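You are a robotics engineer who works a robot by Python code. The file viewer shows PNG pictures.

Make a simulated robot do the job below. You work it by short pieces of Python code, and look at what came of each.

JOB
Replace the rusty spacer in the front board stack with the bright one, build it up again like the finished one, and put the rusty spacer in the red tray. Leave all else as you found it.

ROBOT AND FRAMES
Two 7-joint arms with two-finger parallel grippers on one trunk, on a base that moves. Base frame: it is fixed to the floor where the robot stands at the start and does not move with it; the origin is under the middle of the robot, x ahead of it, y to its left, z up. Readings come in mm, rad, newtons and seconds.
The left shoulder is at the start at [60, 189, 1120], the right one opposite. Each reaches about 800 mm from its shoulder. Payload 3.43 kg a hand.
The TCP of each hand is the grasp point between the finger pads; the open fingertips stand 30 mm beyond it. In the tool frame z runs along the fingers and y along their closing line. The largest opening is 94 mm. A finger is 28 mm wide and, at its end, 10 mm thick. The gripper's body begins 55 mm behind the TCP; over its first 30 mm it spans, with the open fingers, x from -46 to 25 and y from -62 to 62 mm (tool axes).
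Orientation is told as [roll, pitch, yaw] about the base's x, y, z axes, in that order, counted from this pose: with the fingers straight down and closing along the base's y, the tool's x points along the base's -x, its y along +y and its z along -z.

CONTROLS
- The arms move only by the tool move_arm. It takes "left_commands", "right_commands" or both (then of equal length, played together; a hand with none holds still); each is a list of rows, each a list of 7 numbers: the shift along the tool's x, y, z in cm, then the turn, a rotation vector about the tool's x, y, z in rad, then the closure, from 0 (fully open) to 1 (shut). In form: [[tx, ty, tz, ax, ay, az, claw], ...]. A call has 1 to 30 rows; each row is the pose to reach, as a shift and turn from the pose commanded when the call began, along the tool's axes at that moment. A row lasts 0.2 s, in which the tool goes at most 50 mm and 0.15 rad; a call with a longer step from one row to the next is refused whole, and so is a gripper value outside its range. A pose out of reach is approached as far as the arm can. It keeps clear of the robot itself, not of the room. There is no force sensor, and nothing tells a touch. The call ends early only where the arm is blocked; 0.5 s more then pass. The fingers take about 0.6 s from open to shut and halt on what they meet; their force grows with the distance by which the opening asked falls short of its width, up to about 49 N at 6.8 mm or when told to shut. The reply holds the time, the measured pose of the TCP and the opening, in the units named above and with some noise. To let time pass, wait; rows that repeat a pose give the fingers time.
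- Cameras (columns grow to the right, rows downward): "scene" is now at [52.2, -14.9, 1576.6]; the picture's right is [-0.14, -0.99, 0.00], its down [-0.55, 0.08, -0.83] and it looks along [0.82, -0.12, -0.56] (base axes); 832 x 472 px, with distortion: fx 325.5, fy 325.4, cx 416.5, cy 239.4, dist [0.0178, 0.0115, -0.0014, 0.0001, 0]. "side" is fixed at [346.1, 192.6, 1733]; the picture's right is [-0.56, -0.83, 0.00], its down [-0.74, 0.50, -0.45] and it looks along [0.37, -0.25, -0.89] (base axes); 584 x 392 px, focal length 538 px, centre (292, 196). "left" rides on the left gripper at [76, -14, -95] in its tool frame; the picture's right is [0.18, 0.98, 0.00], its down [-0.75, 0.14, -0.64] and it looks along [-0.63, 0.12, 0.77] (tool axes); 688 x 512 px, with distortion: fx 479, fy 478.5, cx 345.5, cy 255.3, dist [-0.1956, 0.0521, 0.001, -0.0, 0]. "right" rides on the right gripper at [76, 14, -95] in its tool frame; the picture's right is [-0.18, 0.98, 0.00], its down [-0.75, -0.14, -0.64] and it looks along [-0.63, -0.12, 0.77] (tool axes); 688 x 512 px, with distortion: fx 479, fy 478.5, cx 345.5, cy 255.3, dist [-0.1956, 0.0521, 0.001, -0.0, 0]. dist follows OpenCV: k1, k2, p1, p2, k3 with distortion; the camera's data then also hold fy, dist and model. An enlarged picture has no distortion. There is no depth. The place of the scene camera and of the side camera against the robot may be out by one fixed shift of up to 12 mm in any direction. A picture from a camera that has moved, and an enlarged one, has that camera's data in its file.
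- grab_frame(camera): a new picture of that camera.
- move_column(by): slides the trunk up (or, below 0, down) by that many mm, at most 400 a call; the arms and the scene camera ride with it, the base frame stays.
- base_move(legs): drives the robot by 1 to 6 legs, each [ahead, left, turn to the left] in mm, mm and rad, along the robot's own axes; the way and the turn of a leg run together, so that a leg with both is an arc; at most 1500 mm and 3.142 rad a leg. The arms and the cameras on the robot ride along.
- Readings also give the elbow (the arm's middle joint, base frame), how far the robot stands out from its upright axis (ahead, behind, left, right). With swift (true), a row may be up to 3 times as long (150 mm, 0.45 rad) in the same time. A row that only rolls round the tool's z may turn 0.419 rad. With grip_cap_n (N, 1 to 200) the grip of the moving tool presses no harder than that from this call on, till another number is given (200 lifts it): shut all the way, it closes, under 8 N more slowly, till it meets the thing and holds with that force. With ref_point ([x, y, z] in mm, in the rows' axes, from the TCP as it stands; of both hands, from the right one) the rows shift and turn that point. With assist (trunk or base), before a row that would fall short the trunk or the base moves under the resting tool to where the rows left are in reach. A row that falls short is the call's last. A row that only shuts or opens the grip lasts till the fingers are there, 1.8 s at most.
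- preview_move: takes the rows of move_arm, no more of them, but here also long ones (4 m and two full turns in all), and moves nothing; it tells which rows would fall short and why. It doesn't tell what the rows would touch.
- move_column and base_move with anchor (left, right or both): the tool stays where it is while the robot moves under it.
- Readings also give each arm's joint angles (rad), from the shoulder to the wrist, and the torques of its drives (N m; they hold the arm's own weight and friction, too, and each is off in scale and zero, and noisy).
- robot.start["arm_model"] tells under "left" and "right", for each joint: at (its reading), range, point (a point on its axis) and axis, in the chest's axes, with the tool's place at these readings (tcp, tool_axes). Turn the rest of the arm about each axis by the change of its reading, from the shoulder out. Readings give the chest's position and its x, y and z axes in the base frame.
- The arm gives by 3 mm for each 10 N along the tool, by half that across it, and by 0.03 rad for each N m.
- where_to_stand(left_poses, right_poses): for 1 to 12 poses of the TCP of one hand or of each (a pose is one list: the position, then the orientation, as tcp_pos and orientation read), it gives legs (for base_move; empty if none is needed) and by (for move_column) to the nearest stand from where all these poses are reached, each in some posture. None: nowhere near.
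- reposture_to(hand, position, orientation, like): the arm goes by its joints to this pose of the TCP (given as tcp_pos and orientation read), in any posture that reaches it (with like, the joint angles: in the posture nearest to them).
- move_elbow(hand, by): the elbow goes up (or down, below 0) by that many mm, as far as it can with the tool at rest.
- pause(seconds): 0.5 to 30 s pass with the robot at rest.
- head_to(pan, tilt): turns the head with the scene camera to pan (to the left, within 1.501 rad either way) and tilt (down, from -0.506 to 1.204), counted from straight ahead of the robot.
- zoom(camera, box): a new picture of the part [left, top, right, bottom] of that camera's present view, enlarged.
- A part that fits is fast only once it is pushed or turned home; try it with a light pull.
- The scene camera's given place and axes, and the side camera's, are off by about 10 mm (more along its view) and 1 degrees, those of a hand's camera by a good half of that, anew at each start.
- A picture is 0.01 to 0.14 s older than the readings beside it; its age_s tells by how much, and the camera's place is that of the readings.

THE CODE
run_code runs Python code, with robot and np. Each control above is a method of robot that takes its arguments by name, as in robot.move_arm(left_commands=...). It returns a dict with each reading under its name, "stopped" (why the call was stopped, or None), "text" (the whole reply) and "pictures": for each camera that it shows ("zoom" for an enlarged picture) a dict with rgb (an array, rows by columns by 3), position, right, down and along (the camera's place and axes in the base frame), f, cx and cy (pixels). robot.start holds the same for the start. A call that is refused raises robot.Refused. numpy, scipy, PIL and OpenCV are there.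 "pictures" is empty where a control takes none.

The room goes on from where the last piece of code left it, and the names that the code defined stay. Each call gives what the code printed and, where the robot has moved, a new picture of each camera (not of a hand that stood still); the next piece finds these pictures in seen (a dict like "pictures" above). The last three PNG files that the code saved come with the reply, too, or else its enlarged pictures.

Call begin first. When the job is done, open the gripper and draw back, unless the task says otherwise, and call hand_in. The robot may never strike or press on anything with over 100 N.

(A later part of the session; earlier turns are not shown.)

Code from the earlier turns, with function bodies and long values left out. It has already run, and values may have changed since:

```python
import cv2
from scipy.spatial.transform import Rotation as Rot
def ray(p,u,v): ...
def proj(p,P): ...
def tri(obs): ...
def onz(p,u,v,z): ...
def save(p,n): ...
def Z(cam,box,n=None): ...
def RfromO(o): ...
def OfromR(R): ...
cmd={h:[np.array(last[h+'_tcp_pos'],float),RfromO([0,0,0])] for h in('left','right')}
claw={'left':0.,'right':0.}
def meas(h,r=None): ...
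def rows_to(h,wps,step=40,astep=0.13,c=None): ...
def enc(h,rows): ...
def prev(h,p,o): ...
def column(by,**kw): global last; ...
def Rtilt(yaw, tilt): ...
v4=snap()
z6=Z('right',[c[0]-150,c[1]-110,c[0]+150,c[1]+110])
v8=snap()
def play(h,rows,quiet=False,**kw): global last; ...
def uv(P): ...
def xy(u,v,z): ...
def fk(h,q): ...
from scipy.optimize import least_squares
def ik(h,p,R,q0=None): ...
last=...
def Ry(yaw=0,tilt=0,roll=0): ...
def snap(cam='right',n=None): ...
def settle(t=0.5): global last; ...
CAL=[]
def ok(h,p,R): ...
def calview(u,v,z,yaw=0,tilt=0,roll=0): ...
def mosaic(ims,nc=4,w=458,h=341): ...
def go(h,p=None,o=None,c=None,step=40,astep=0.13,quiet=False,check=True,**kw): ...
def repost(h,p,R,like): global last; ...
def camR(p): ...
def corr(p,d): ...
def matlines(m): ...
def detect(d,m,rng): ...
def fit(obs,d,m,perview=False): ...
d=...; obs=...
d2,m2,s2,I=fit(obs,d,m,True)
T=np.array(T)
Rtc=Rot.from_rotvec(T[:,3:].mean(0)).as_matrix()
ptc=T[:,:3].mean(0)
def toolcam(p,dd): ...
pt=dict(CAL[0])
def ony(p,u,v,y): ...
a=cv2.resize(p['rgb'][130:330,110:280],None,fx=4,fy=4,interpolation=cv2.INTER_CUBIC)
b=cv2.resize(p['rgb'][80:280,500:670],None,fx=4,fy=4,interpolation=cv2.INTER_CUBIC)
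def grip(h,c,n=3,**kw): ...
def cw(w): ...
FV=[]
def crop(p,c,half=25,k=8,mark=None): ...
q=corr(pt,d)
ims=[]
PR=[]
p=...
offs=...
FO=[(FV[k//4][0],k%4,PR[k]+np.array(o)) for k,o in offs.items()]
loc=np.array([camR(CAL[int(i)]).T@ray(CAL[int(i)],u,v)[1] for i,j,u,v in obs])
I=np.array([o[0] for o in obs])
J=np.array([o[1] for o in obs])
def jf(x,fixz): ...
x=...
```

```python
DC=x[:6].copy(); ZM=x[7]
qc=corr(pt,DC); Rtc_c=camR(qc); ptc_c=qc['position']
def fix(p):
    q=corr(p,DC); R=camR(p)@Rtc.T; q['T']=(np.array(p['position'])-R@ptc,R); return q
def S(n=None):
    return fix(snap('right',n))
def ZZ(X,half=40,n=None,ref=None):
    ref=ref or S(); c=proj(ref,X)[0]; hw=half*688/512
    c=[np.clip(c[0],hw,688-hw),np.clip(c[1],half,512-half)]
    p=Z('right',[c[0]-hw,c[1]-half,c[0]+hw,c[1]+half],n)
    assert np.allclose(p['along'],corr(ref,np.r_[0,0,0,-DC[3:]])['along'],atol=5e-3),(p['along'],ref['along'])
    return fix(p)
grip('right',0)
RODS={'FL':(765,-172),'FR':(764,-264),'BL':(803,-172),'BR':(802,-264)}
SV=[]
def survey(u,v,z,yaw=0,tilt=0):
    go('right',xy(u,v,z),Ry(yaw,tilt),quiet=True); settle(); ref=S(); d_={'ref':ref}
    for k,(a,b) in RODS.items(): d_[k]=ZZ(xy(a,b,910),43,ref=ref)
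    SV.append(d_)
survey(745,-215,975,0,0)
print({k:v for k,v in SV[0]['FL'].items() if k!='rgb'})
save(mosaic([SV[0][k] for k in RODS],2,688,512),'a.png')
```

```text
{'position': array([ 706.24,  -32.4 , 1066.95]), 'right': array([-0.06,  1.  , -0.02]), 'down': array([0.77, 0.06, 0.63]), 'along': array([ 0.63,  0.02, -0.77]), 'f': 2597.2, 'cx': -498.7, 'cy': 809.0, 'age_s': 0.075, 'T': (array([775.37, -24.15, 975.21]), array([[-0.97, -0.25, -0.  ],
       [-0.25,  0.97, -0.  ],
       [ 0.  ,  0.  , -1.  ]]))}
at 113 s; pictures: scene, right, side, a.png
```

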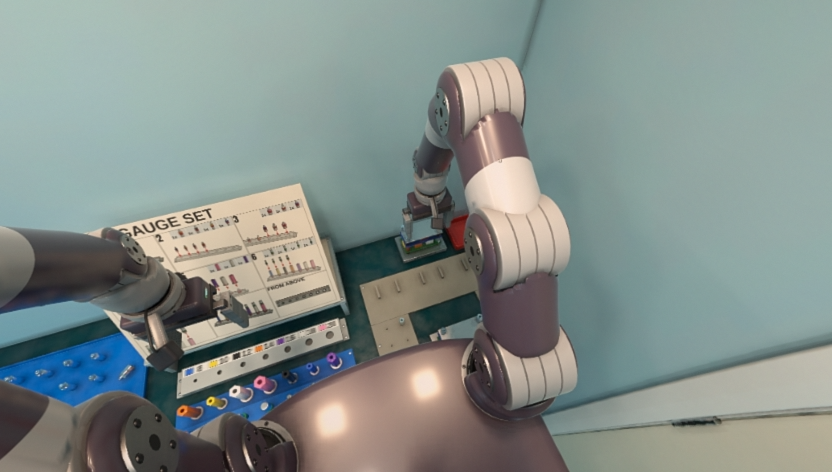

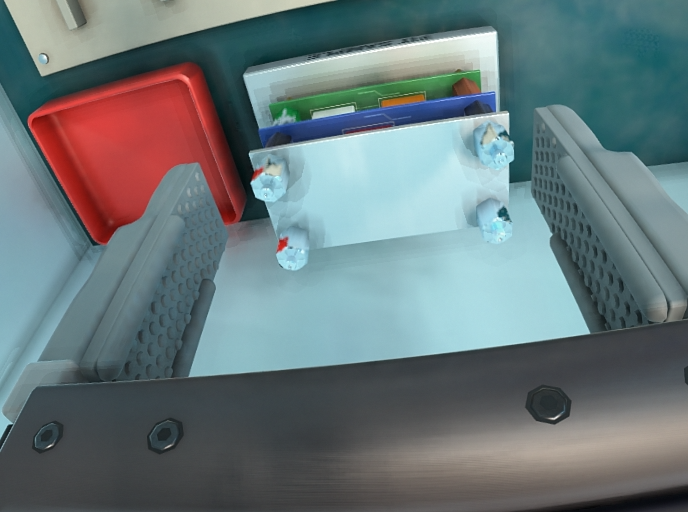

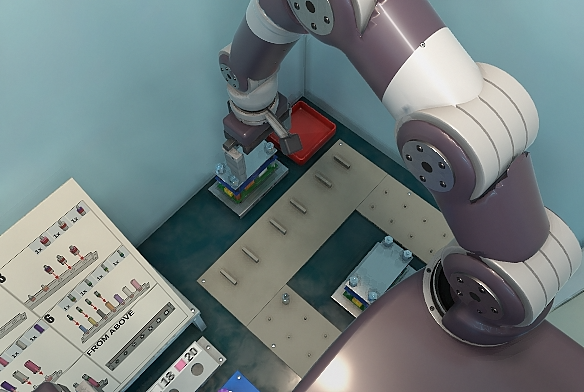

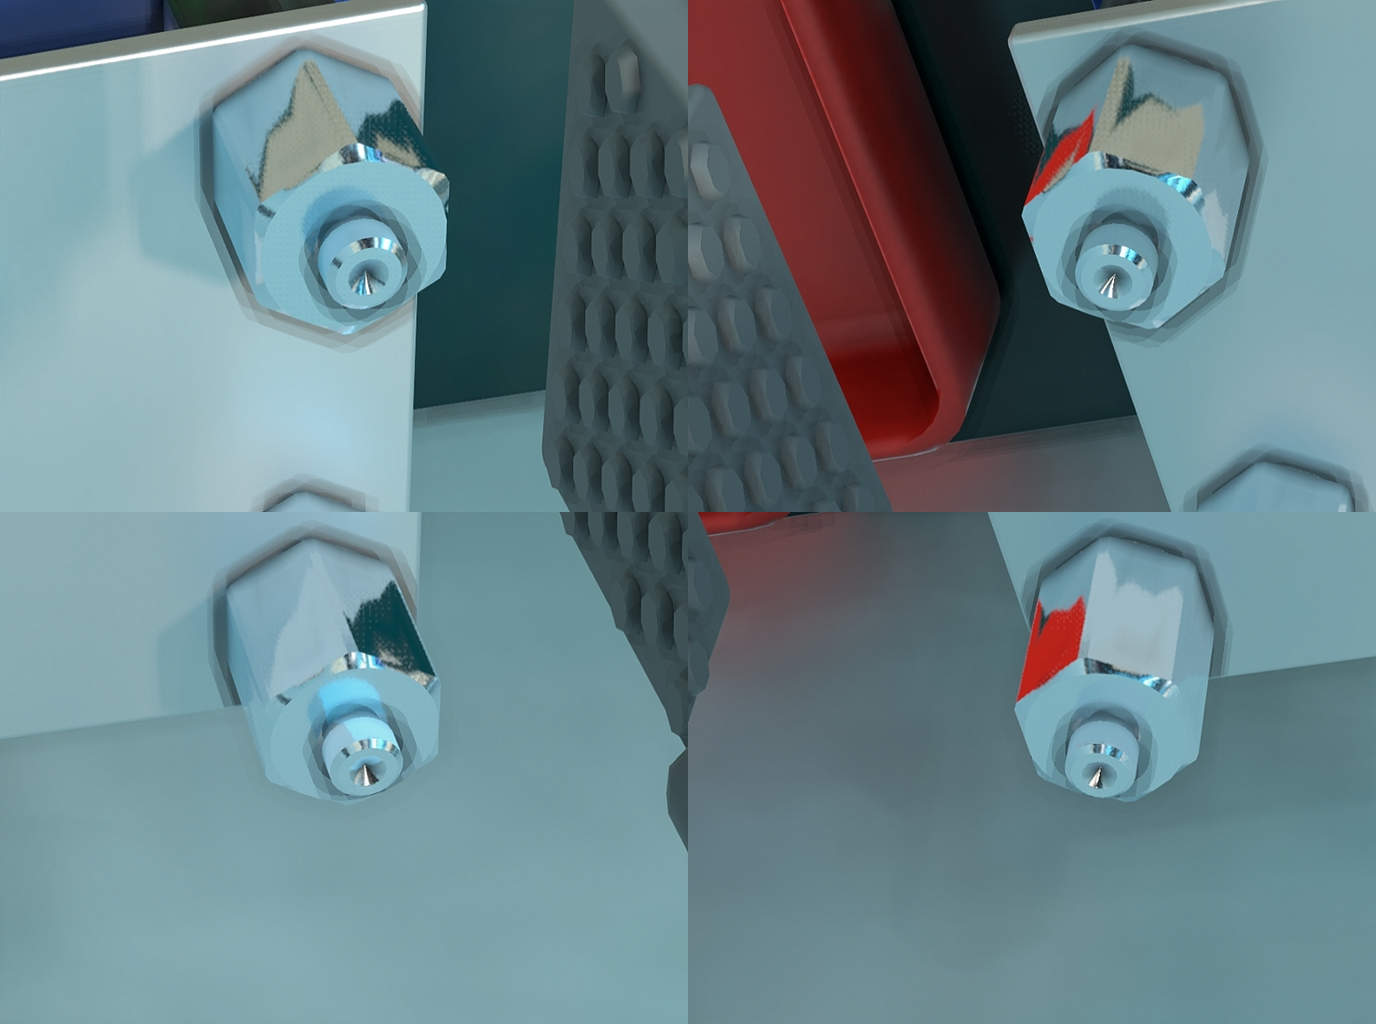

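```python
survey(735,-140,975,-0.9,0)
save(mosaic([SV[1][k] for k in RODS],2,688,512),'a.png')
go('right',xy(725,-215,985),Ry(),quiet=True)
survey(735,-270,975,0.9,0)
save(mosaic([SV[2][k] for k in RODS],2,688,512),'b.png')
```

```text
at 120 s; pictures: scene, right, side, a.png, b.png
```

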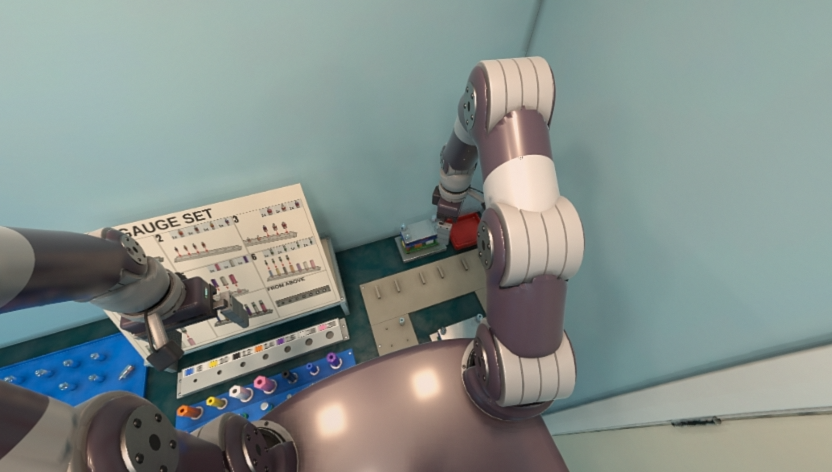

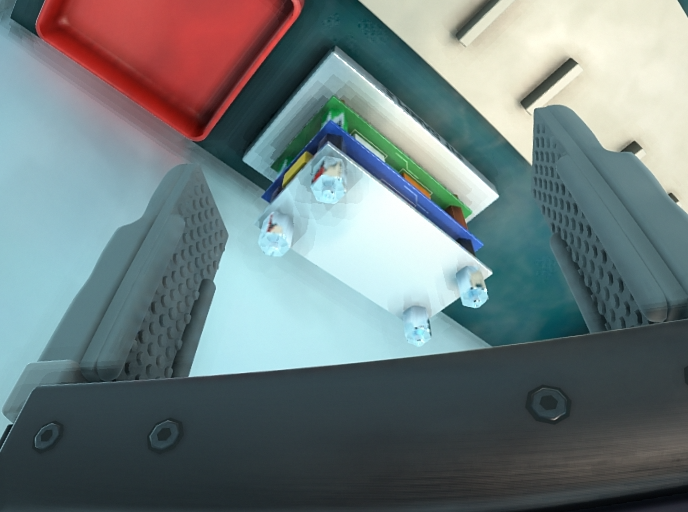

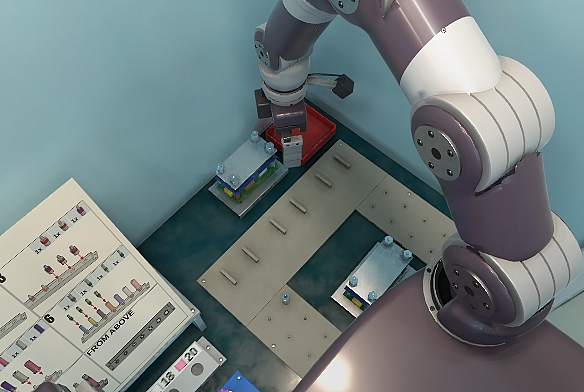

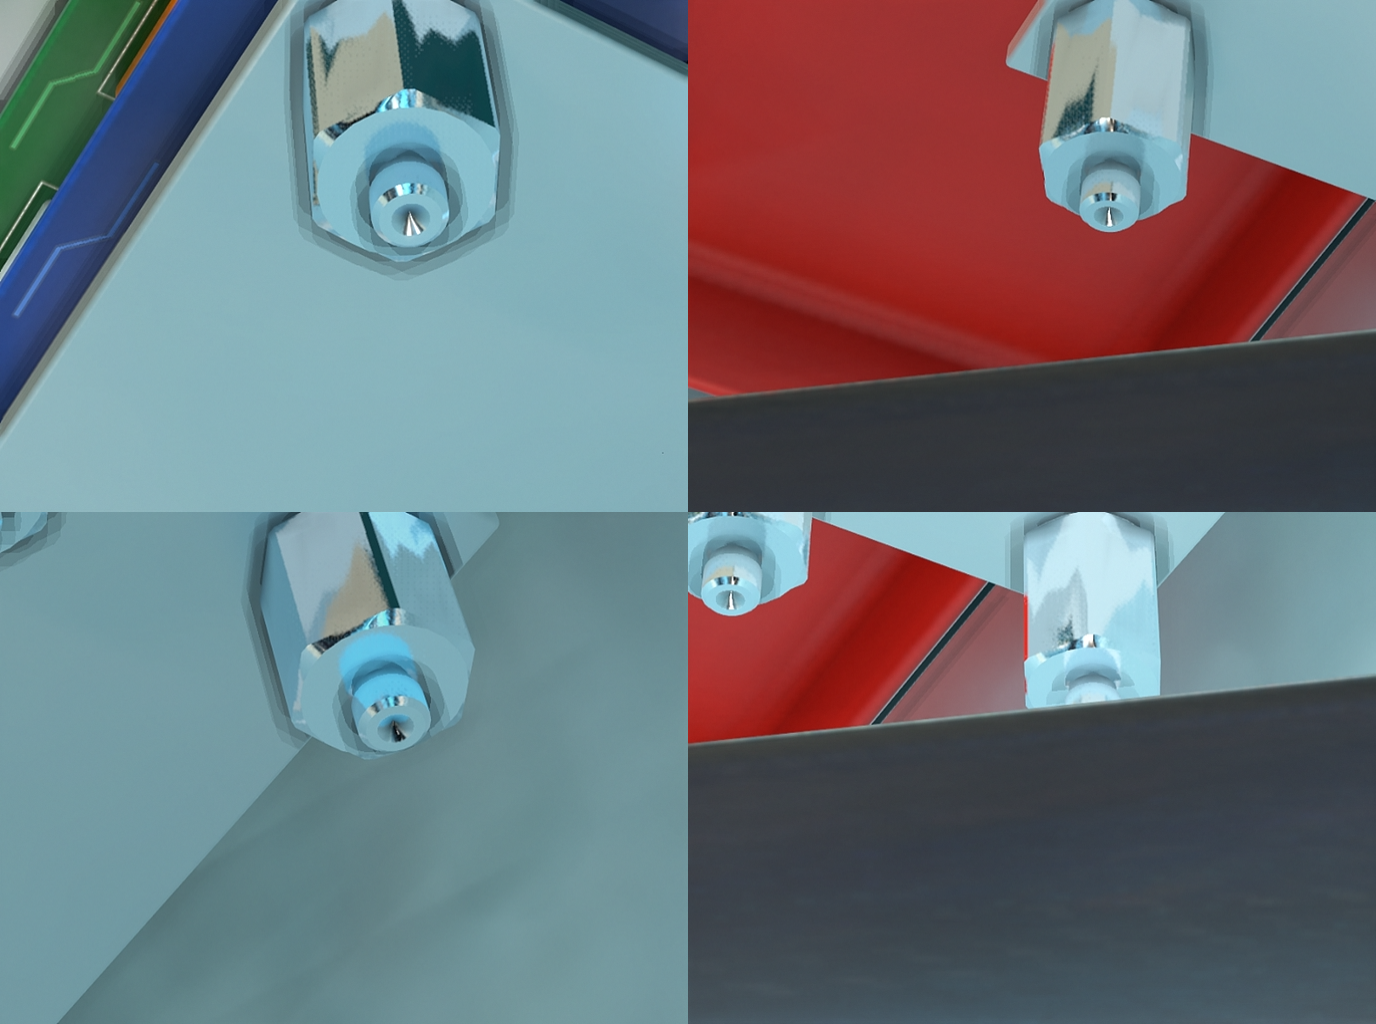

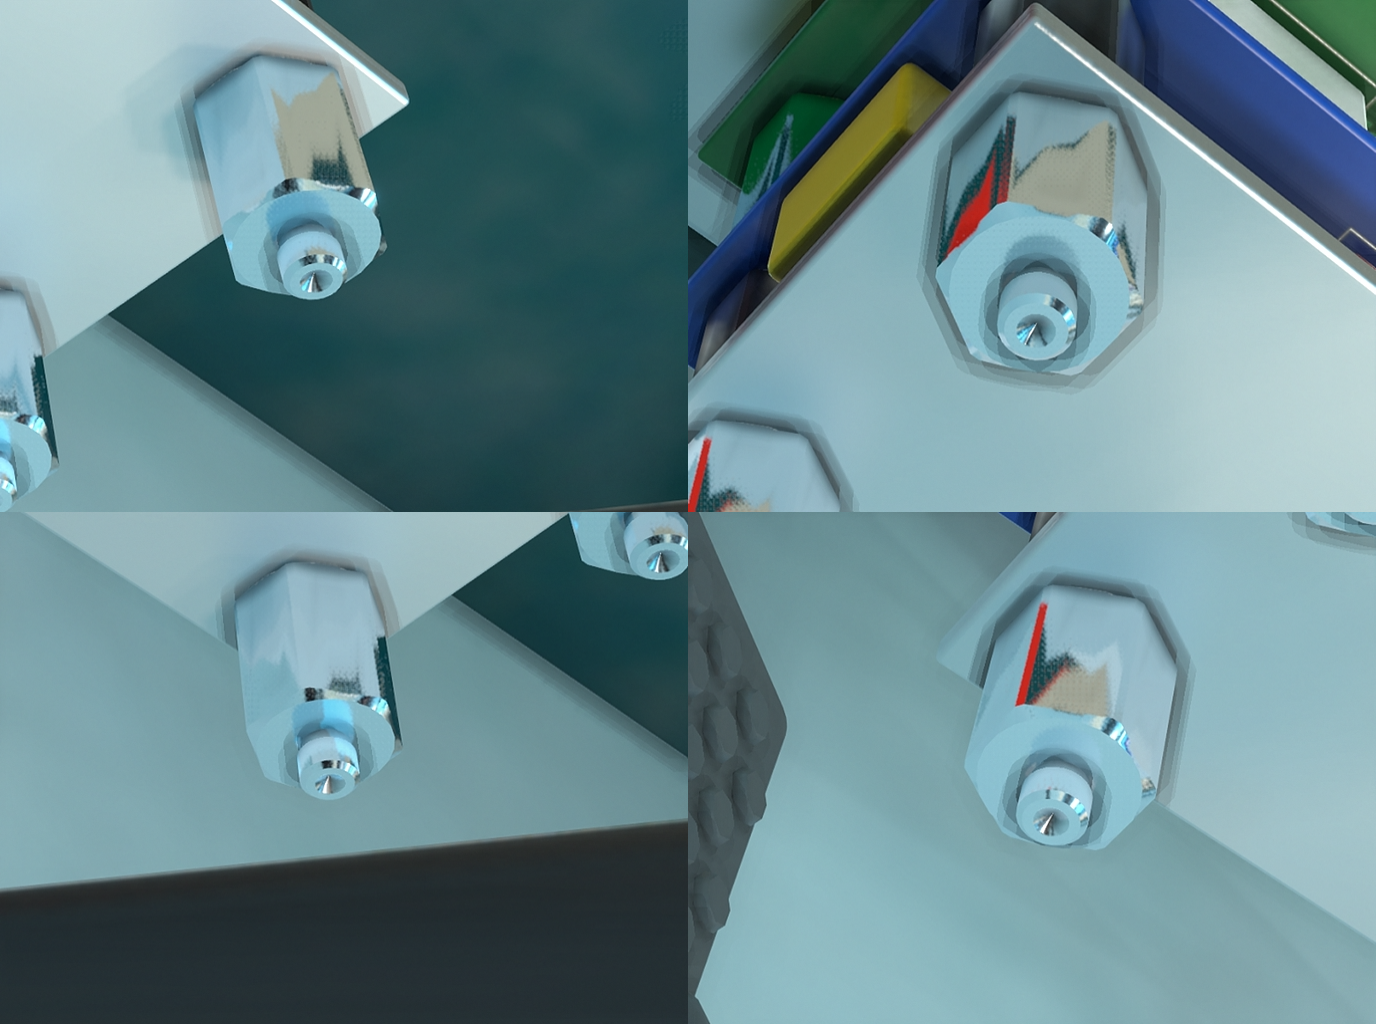

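```python
px={'FL':[(0,369,278),(1,410,220),(2,317,280)],'FR':[(0,425,281),(1,421,214),(2,349,329)],'BL':[(0,368,260),(1,396,217),(2,331,270)],'BR':[(0,415,262),(2,363,308)]}
ROD={}
for k,l in px.items():
    X,e=tri([(SV[i][k],a,b) for i,a,b in l]); ROD[k]=X; print(k,uv(X),e)
X,e=tri([(SV[0]['FL'],425,4),(SV[2]['FL'],409,101)]); print('cover FL',uv(X),e)
X,e=tri([(SV[0]['FR'],322,42),(SV[2]['FR'],347,20)]); print('cover FR',uv(X),e)
X,e=tri([(SV[0]['FL'],352,248),(SV[1]['FL'],405,186)]);
# scale of nut and rod
p=SV[0]['FL']; dist=(ROD['FL']-p['position'])@p['along']; print('mm/px',dist/p['f'],'rod dia',86*dist/p['f'],'nut AF',187*(dist+4)/p['f'])
# wall/table
p=SV[0]['ref']; print(uv(onz(p,520,182,802)),uv(onz(p,680,164,802)))
# low view of near stack for layer heights
q=fix(z6)
```

```text
FL [ 768.63 -168.61  907.58] [0.71 0.16 0.77]
FR [ 768.69 -259.92  907.4 ] [0.91 0.36 0.75]
BL [ 806.39 -168.59  907.47] [0.59 0.17 0.67]
BR [ 805.83 -259.98  908.22] [0.65 0.65]
cover FL [ 759.56 -160.39  886.72] [0.81 0.81]
cover FR [ 759.31 -268.58  887.6 ] [0.75 0.75]
mm/px 0.067558420557894 rod dia 5.810024167978884 nut AF 12.921427108518383
[ 846.68 -130.86  802.  ] [847.84 -18.6  802.  ]
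at 120 s; pictures: none, as the robot has not moved
```

```python
go('right',xy(700,-250,990),Ry(-0.6),quiet=True); settle(); w1=S('a.png')
go('right',xy(680,-130,990),Ry(-1.1),quiet=True); settle(); w2=S('b.png')
c=proj(seen['side'],meas('right')[0]+[0,0,100])[0]; print(c)
g1=Z('side',[c[0]-110,c[1]-80,c[0]+110,c[1]+80],'c.png')
```

```text
[241.22 164.35]
at 125 s; pictures: scene, right, side, a.png, b.png, c.png
```

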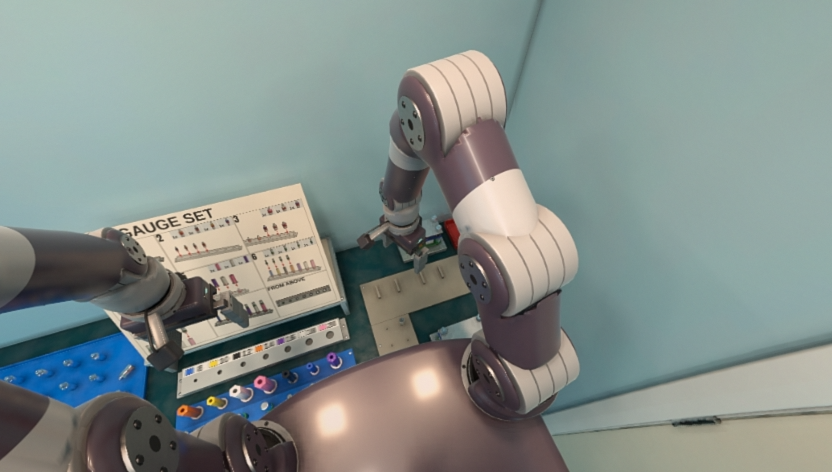

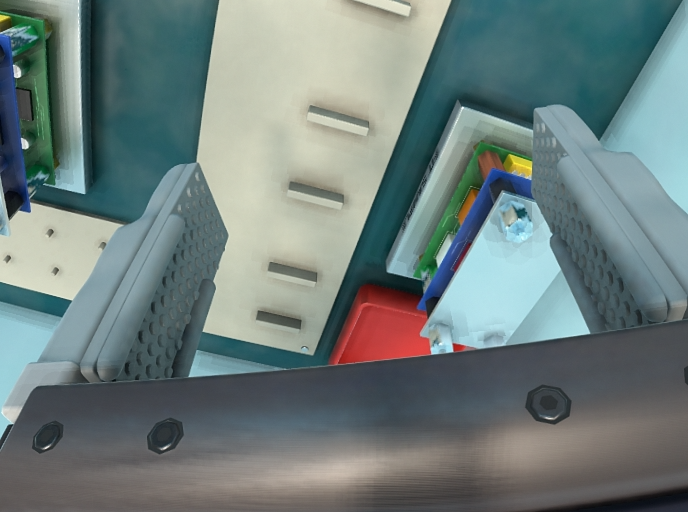

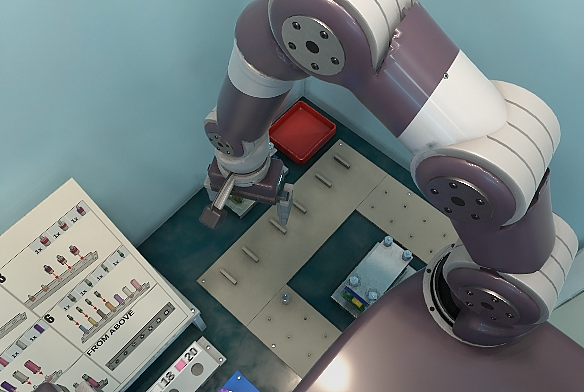

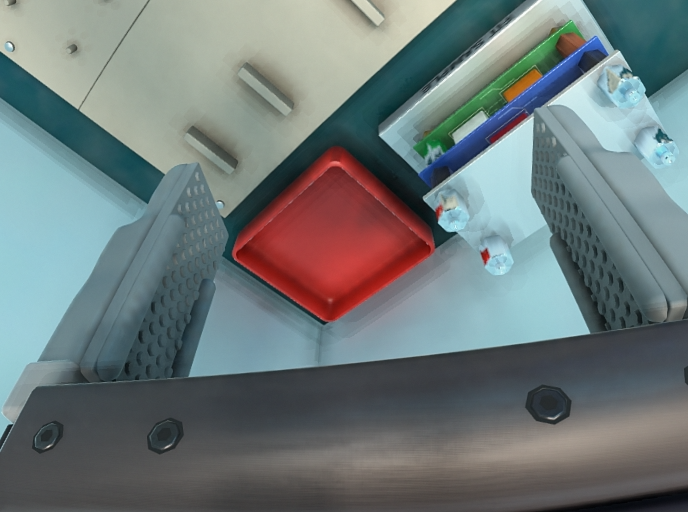

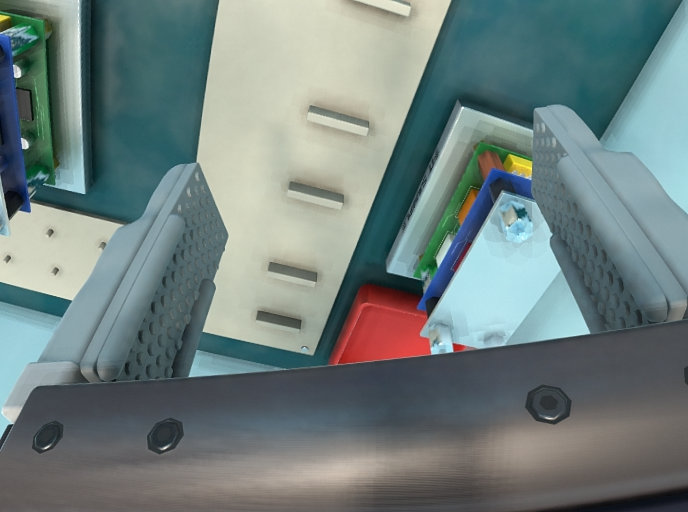

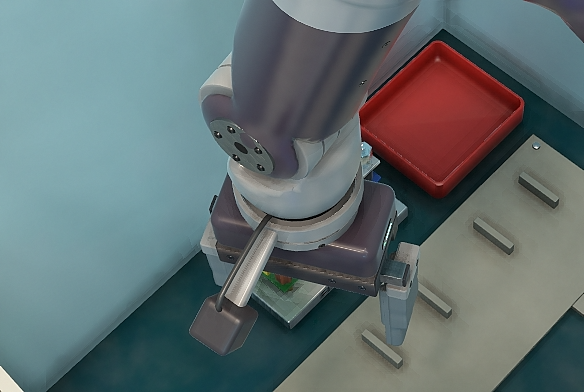

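```python
A=[];b=[]
for p,a in [(w1,(320.5,358)),(fix(FV[3][1]),(76,376)),(fix(v4),(242,360)),(fix(v4),(237,285)),(fix(v8),(50,320)),(fix(v8),(62,238))]:
    o,dd=ray(p,*a); o=uv(o);dd=uv(dd); n=np.array([-dd[1],dd[0]]);n/=np.linalg.norm(n); A.append(n);b.append(n@o[:2]); print(o,'v at u=850/860/870',[round(o[1]+dd[1]/dd[0]*(uu-o[0]),1) for uu in(850,860,870)])
X=np.linalg.lstsq(np.array(A),np.array(b),rcond=None)[0]; print(X,np.array(A)@X-b)
print('table corner',uv(onz(w1,324,324,802)),'table R edge',uv(onz(w1,100,172,802)),uv(onz(w1,10,107,802)))
print('tray rim',[uv(onz(w1,*a,822)) for a in[(337,160),(233,256),(330,321),(435,245)]])
# body edges in tool frame
o,dd=ray(qc,35,388); print(o+dd*(-55-o[2])/dd[2])
save(mosaic([crop(w1,(322,345),25,8),crop(FV[3][1],(80,368),25,8),crop(v4,(241,340),25,8),crop(v8,(54,300),25,8)],4,400,400),'a.png')
```

```text
[ 649.6  -202.93 1080.56] v at u=850/860/870 [np.float64(-441.9), np.float64(-453.8), np.float64(-465.7)]
[ 590.41 -170.38 1090.87] v at u=850/860/870 [np.float64(-449.0), np.float64(-459.7), np.float64(-470.5)]
[ 217.25 -195.02  927.99] v at u=850/860/870 [np.float64(-451.2), np.float64(-455.2), np.float64(-459.3)]
[ 217.25 -195.02  927.99] v at u=850/860/870 [np.float64(-450.0), np.float64(-454.0), np.float64(-458.1)]
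[ 589.35 -195.39  967.87] v at u=850/860/870 [np.float64(-448.1), np.float64(-457.8), np.float64(-467.5)]
[ 589.35 -195.39  967.87] v at u=850/860/870 [np.float64(-448.8), np.float64(-458.6), np.float64(-468.3)]
[ 856.16 -453.35] [-2.67  1.54  0.3  -0.81  0.53  1.06]
table corner [ 847.17 -437.35  802.  ] table R edge [ 632.09 -440.23  802.  ] [ 556.92 -440.52  802.  ]
tray rim [array([ 738.71, -308.61,  822.  ]), array([ 739.61, -415.96,  822.  ]), array([ 833.87, -414.5 ,  822.  ]), array([ 831.27, -307.16,  822.  ])]
[ 22.44 -48.19 -55.  ]
at 125 s; pictures: a.png
```

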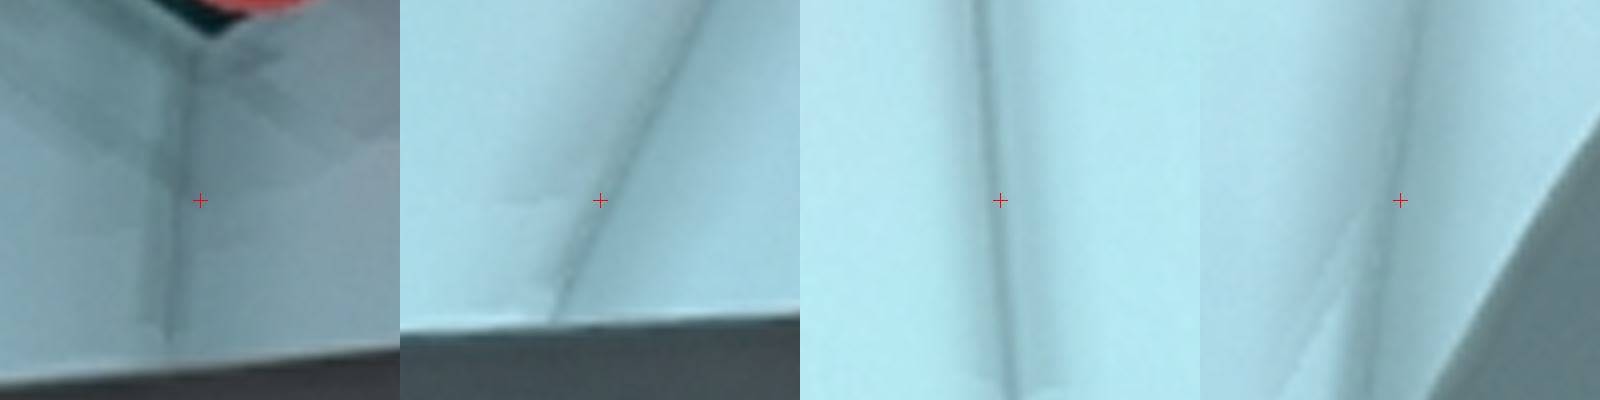

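```python
def T():
    return S()['T']
def precise(target,R,tol=0.25,it=5,c=None,step=25,axes=(1,1,1),verbose=True,**kw):
    # move so that the camera-derived TCP reaches target (base xyz); keeps a running offset
    global OFF,ROFF
    target=np.array(target,float)
    go('right',target+OFF,Rot.from_rotvec(ROFF).as_matrix()@R,c=c,step=step,quiet=True,**kw)
    for i in range(it+1):
        P,Q=T(); e=(target-P)*np.array(axes); er=Rot.from_matrix(R@Q.T).as_rotvec()
        if (np.linalg.norm(e)<tol and np.linalg.norm(er)<0.006) or i==it: break
        OFF=OFF+e*0.9; ROFF=ROFF+er*0.7
        if np.linalg.norm(OFF)>8 or np.linalg.norm(ROFF)>0.04: raise RuntimeError(f'offset too big {OFF} {ROFF}')
        go('right',target+OFF,Rot.from_rotvec(ROFF).as_matrix()@R,quiet=True,**kw)
    if verbose: print('at',uv(P),'err',uv(P-target),'rot',-er*1e3,'it',i,'OFF',uv(OFF),'w',last['right_gripper_width'])
    return P,Q
OFF=np.zeros(3);ROFF=np.zeros(3)
go('right',xy(720,-170,985),Ry(),c=cw(28),quiet=True)
precise(ROD['FL']*[1,1,0]+[0,0,948],Ry())
a=ZZ(ROD['FL'],60,'a.png'); print(proj(a,ROD['FL']))
```

```text
at [ 768.54 -168.25  948.25] err [-0.1   0.36  0.25] rot [-4.03  1.83 -3.09] it 5 OFF [-0.11 -0.49  0.5 ] w 28.0
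[[341.31 261.82]]
at 131 s; pictures: scene, right, side, a.png
```

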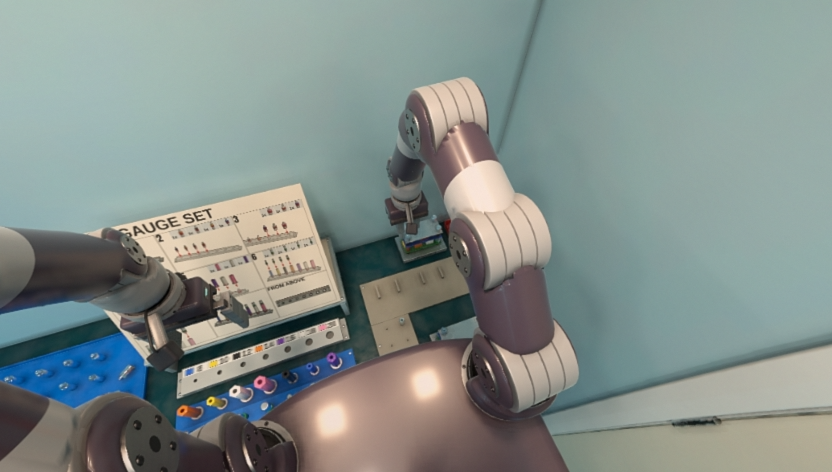

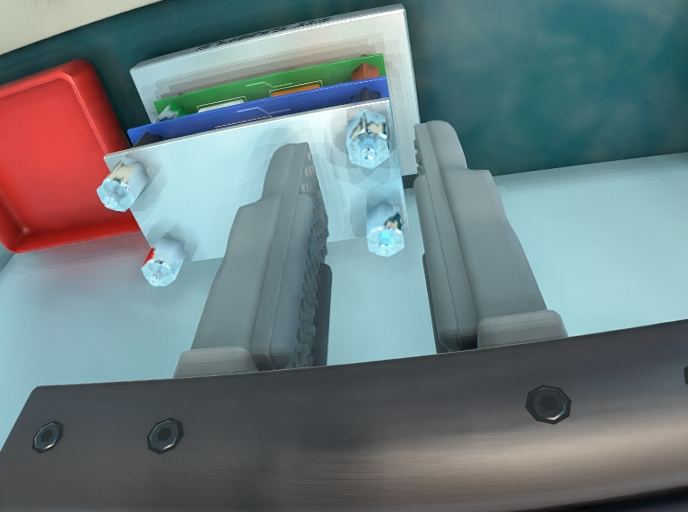

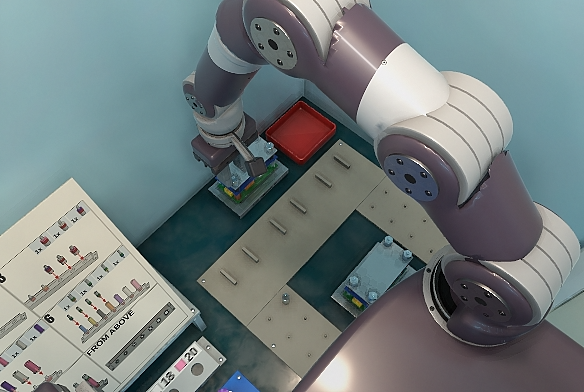

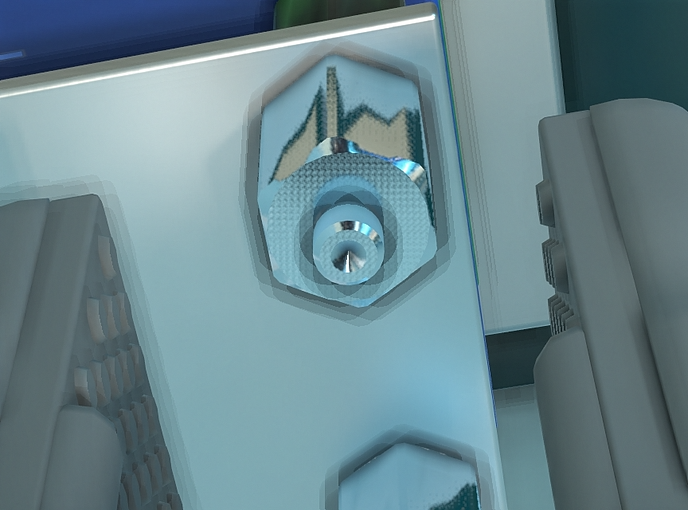

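```python
X=onz(a,349,256,907.5); print(uv(X))
precise(X*[1,1,0]+[0,0,921.5],Ry(),tol=0.35,it=3)
b0=ZZ(ROD['FL'],70)
r=grip('right',1,n=2,grip_cap_n=5); print('w',r['right_gripper_width'],r['right_joint torques']); P0,_=T(); print(uv(P0))
b1=ZZ(ROD['FL'],70)
go('right',cmd['right'][0]+[0,0,2.5]); P1,_=T(); print(uv(P1),last['right_joint torques'])
b2=ZZ(ROD['FL'],70)
save(mosaic([b0,b1,b2],3,688,512),'a.png')
```

```text
[ 768.29 -167.97  907.5 ]
at [ 770.25 -167.94  920.27] err [ 1.96  0.04 -1.23] rot [ 2.3   0.76 -1.5 ] it 3 OFF [ 0.55  0.13 -0.31] w 28.0
w 12.8 [-1.43, -14.35, -9.24, -4.13, 0.17, 0.12, 0.13]
[ 767.14 -169.21  920.32]
right t 135.2 pos [787.3  28.6 922. ] err [ 0.89 -0.57 -1.69] rot err [-4.06  3.3   2.92] w 12.9
[ 767.12 -169.2   920.51] [-1.31, -16.58, -10.18, -4.46, 0.27, 0.15, 0.06]
at 135 s; pictures: scene, right, side
```

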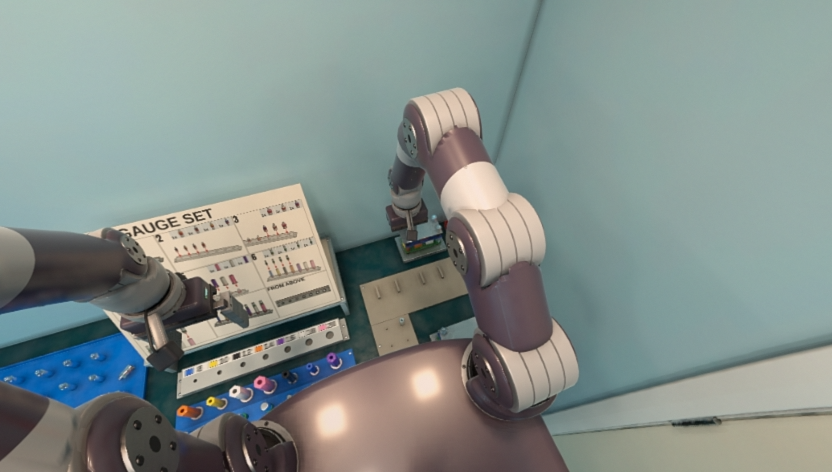

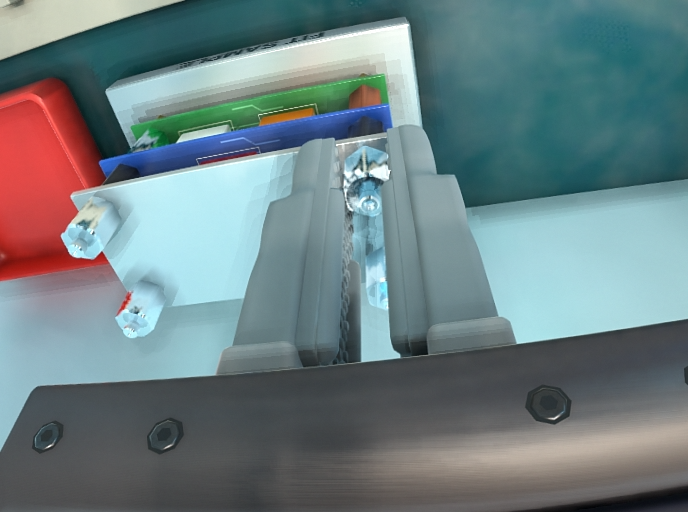

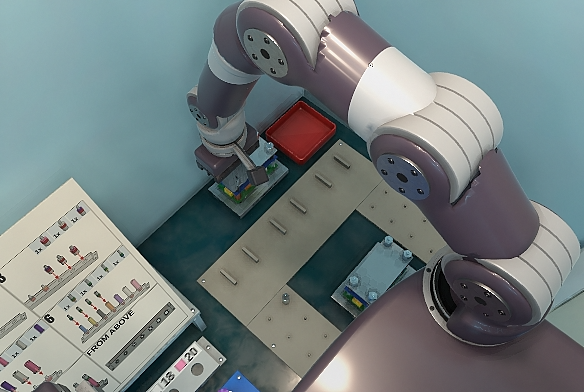

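View /workdir/runs/start0/a.png

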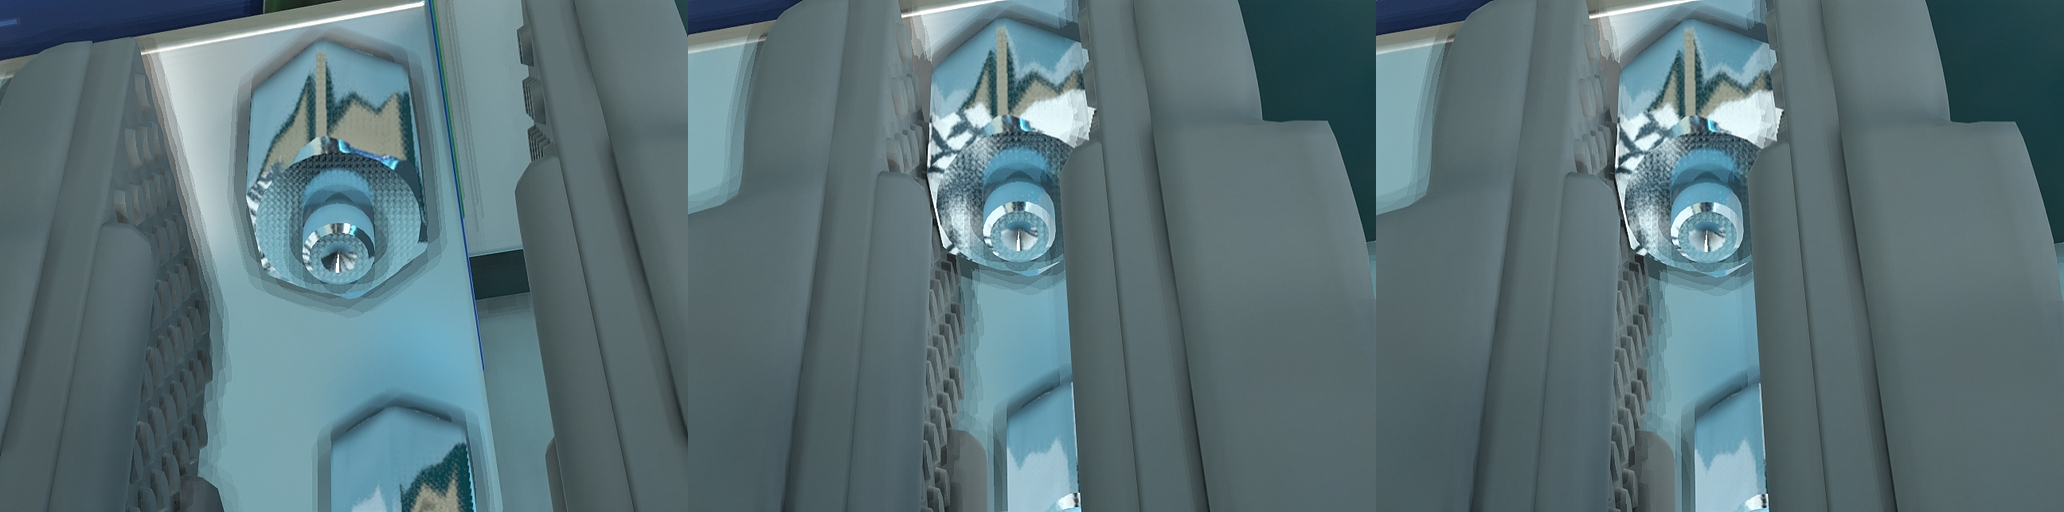

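```python
go('right',cmd['right'][0]+[0,0,3]); settle(); P2,_=T(); print(uv(P2),last['right_joint torques'])
b3=ZZ(ROD['FL'],70)
save(mosaic([b0,b1,b2,b3],2,688,512),'b.png')
```

```text
right t 135.8 pos [785.8  29.  924.4] err [-0.61 -0.17 -2.29] rot err [-2.13  3.8   2.91] w 12.9
[ 767.88 -169.37  925.07] [-1.05, -16.0, -10.53, -4.97, 0.2, -0.11, 0.08]
at 136 s; pictures: scene, right, side, b.png
```

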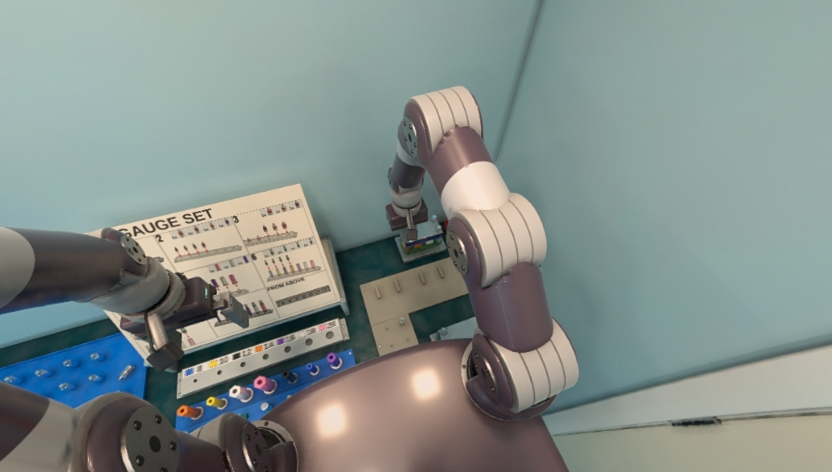

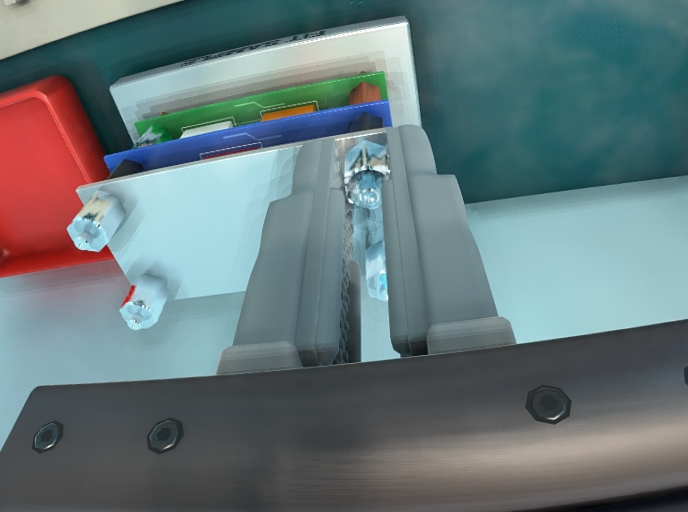

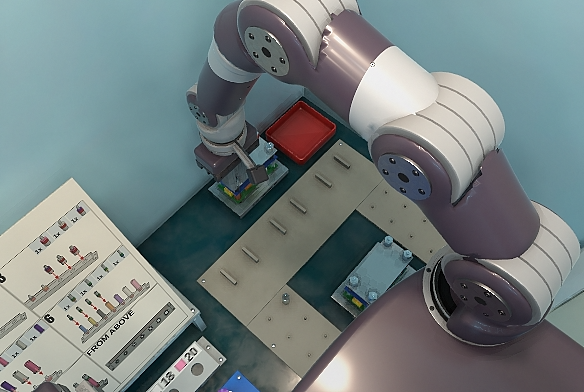

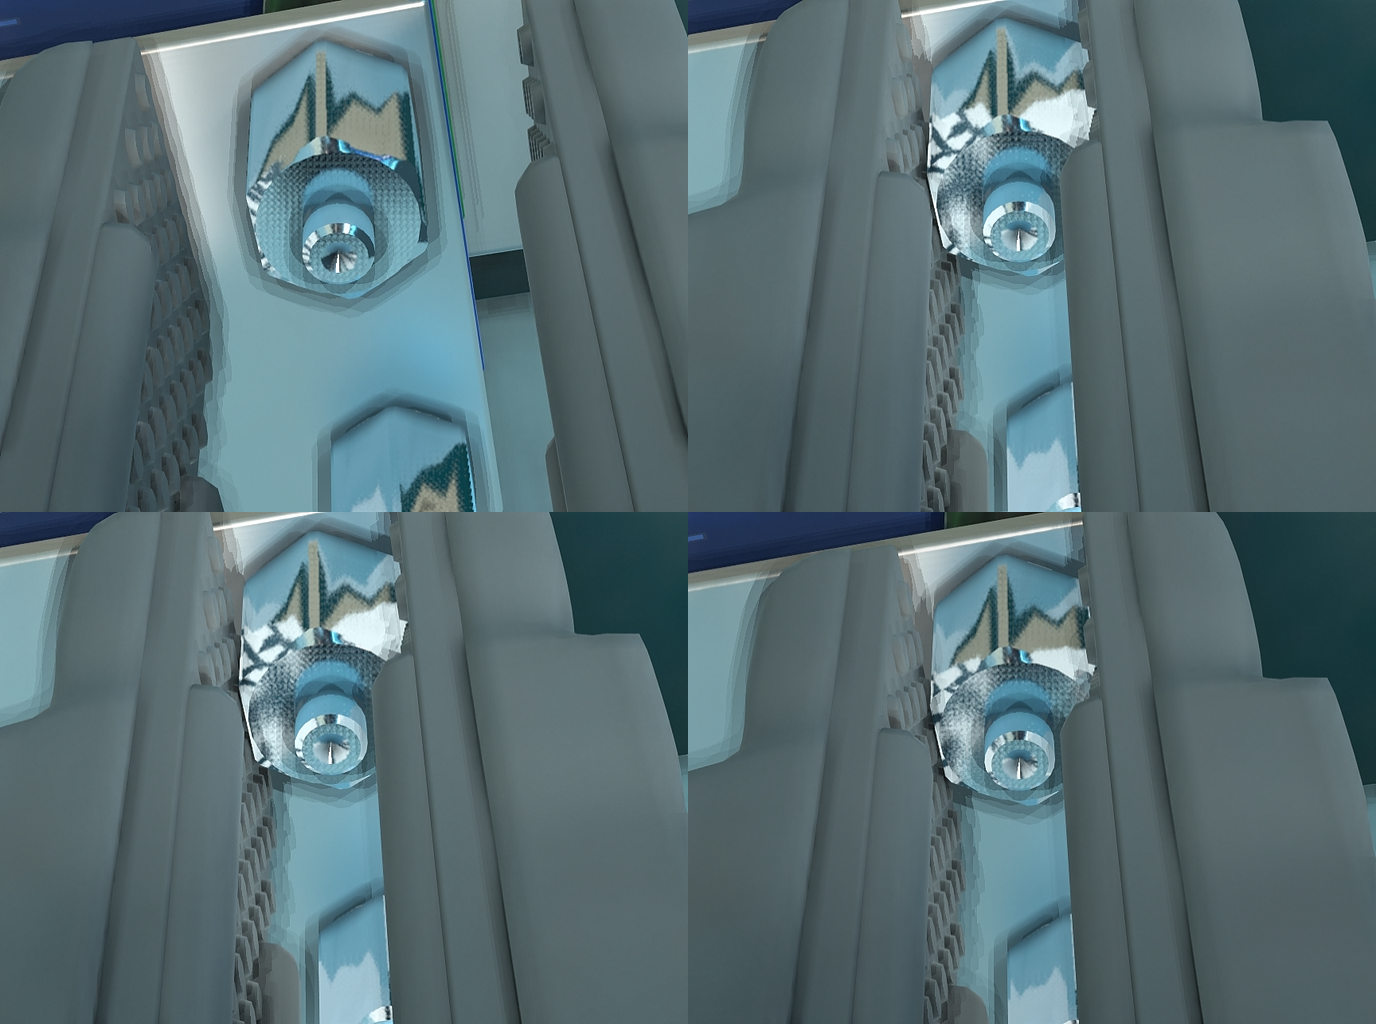

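```python
grip('right',cw(26),n=3)
go('right',cmd['right'][0]+[0,0,-5]); settle(); print(uv(T()[0]))
c0=ZZ(ROD['FL'],70)
r=grip('right',1,n=2,grip_cap_n=10); print('w',r['right_gripper_width'],r['right_joint torques'])
Rb=cmd['right'][1].copy()
for a_ in (0.1,0.2,0.3):
    r=go('right',None,Rot.from_euler('z',a_).as_matrix()@Rb,astep=0.05); print(r['right_joint torques'])
c1=ZZ(ROD['FL'],70); f1=S()
save(mosaic([c0,c1],2,688,512),'a.png')
print({k:proj(f1,v) for k,v in ROD.items()})
```

```text
right t 137.8 pos [785.8  29.9 920.2] err [-0.61  0.73 -1.49] rot err [-3.79 -1.79  1.91] w 25.9
[ 768.49 -169.46  921.77]
w 12.8 [-1.56, -14.33, -9.04, -4.22, 0.3, 0.03, 0.02]
right t 140.8 pos [785.4  29.  920.8] err [-1.01 -0.17 -0.89] rot err [-2.4   0.41 -0.09] w 12.8
[-1.51, -13.97, -8.32, -3.87, 0.16, -0.06, -0.04]
right t 141.4 pos [785.4  29.  920.8] err [-1.01 -0.17 -0.89] rot err [-2.39  2.42 -9.09] w 12.8
[-1.49, -14.08, -9.17, -4.22, 0.08, 0.07, -0.05]
right t 142.1 pos [785.5  29.1 920.9] err [-0.91 -0.07 -0.79] rot err [-4.72  5.57 -0.09] w 12.8
[-1.62, -13.93, -8.13, -3.85, 0.15, -0.04, -0.03]
{'FL': array([[368.24, 201.84]]), 'FR': array([[ 42.72, 173.05]]), 'BL': array([[352.09, 302.04]]), 'BR': array([[ 72.11, 273.64]])}
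at 142 s; pictures: scene, right, side, a.png
```

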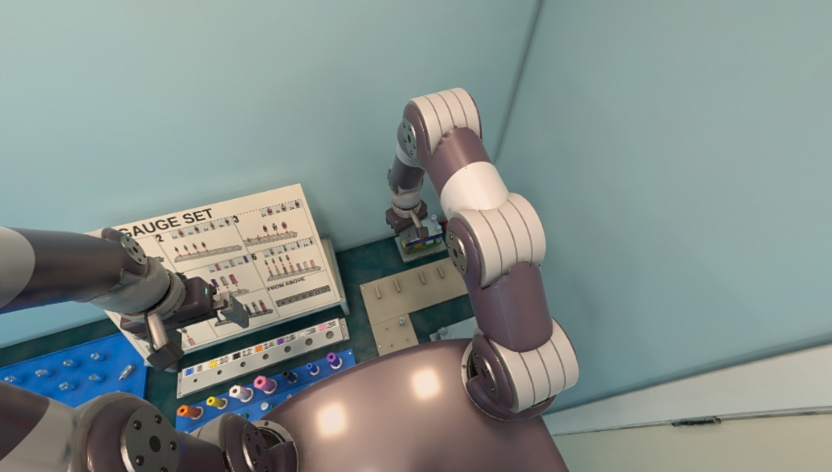

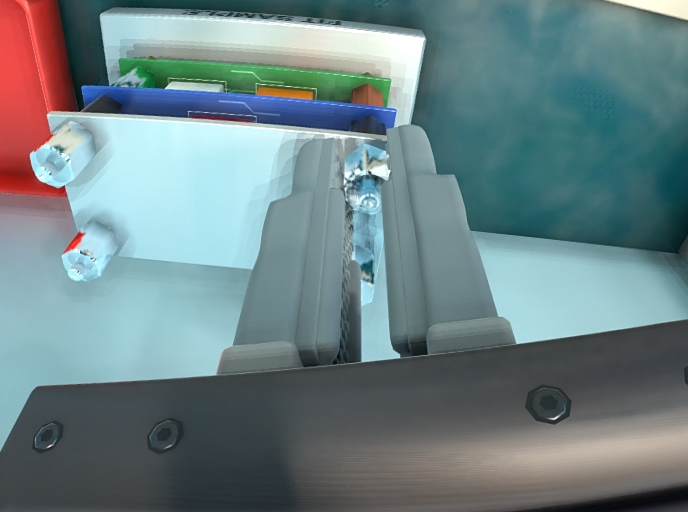

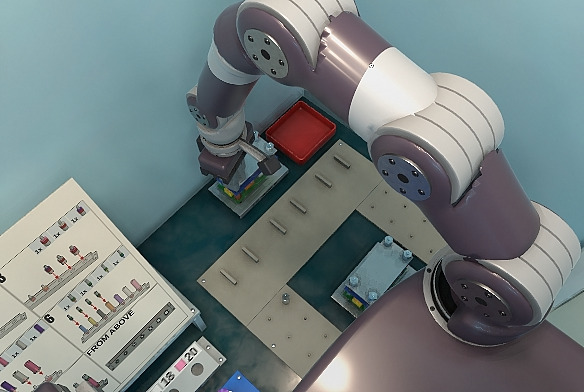

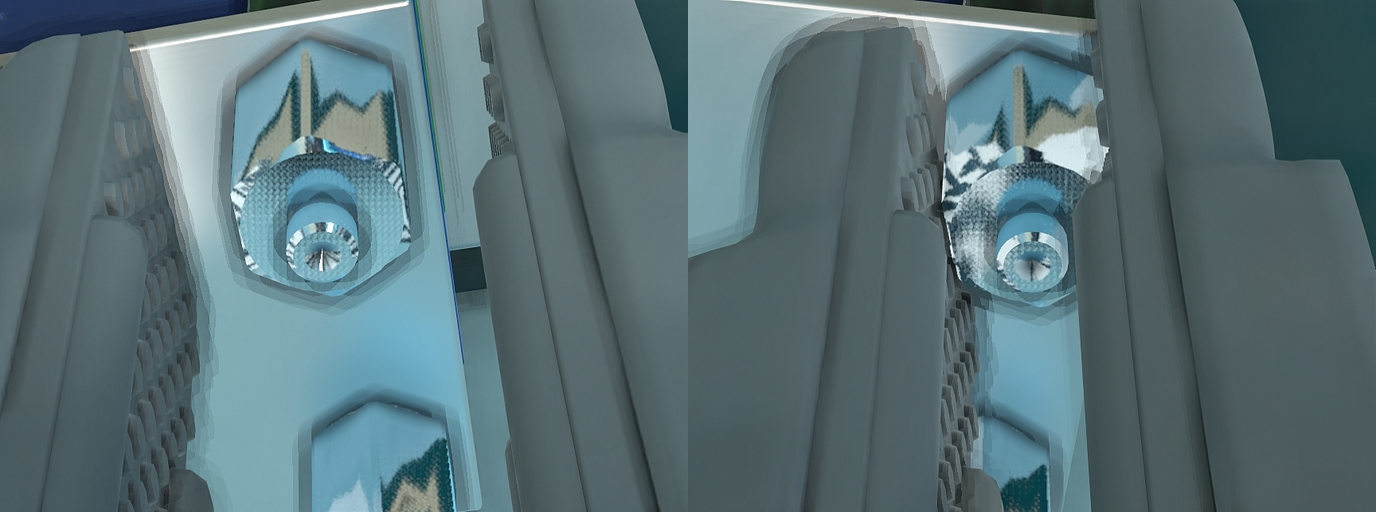

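```python
def yawR(a_,Rb): return Rot.from_euler('z',a_).as_matrix()@Rb
def spin(p,a0,a1,Rb,dz=0,astep=0.2,c=None):
    n=max(1,int(np.ceil(abs(a1-a0)/astep))); c=claw['right'] if c is None else c
    rows=[(p+[0,0,dz*i/n],yawR(a0+(a1-a0)*i/n,Rb),c) for i in range(1,n+1)]
    return play('right',rows,quiet=True)
H=np.pi/3
pc=cmd['right'][0].copy()
r=spin(pc,0.3,H,Rb); print(r['right_gripper_width'],uv(meas('right')[0]))
grip('right',cw(22)); spin(pc,H,0,Rb,astep=0.35); n1=ZZ(ROD['FL'],50)
spin(pc,0,-H,Rb,astep=0.35)
r=grip('right',1,n=1); print(r['right_gripper_width'])
r=spin(pc,-H,H,Rb,dz=0.5); print(r['right_gripper_width'],uv(meas('right')[0]))
grip('right',cw(22)); spin(pc,H,0,Rb,astep=0.35); n2=ZZ(ROD['FL'],50)
save(mosaic([n1,n2],2,688,512),'a.png')
```

```text
12.9 [ 768.21 -167.85  920.5 ]
12.5
12.5 [ 769.35 -168.66  921.7 ]
at 152 s; pictures: scene, right, side, a.png
```

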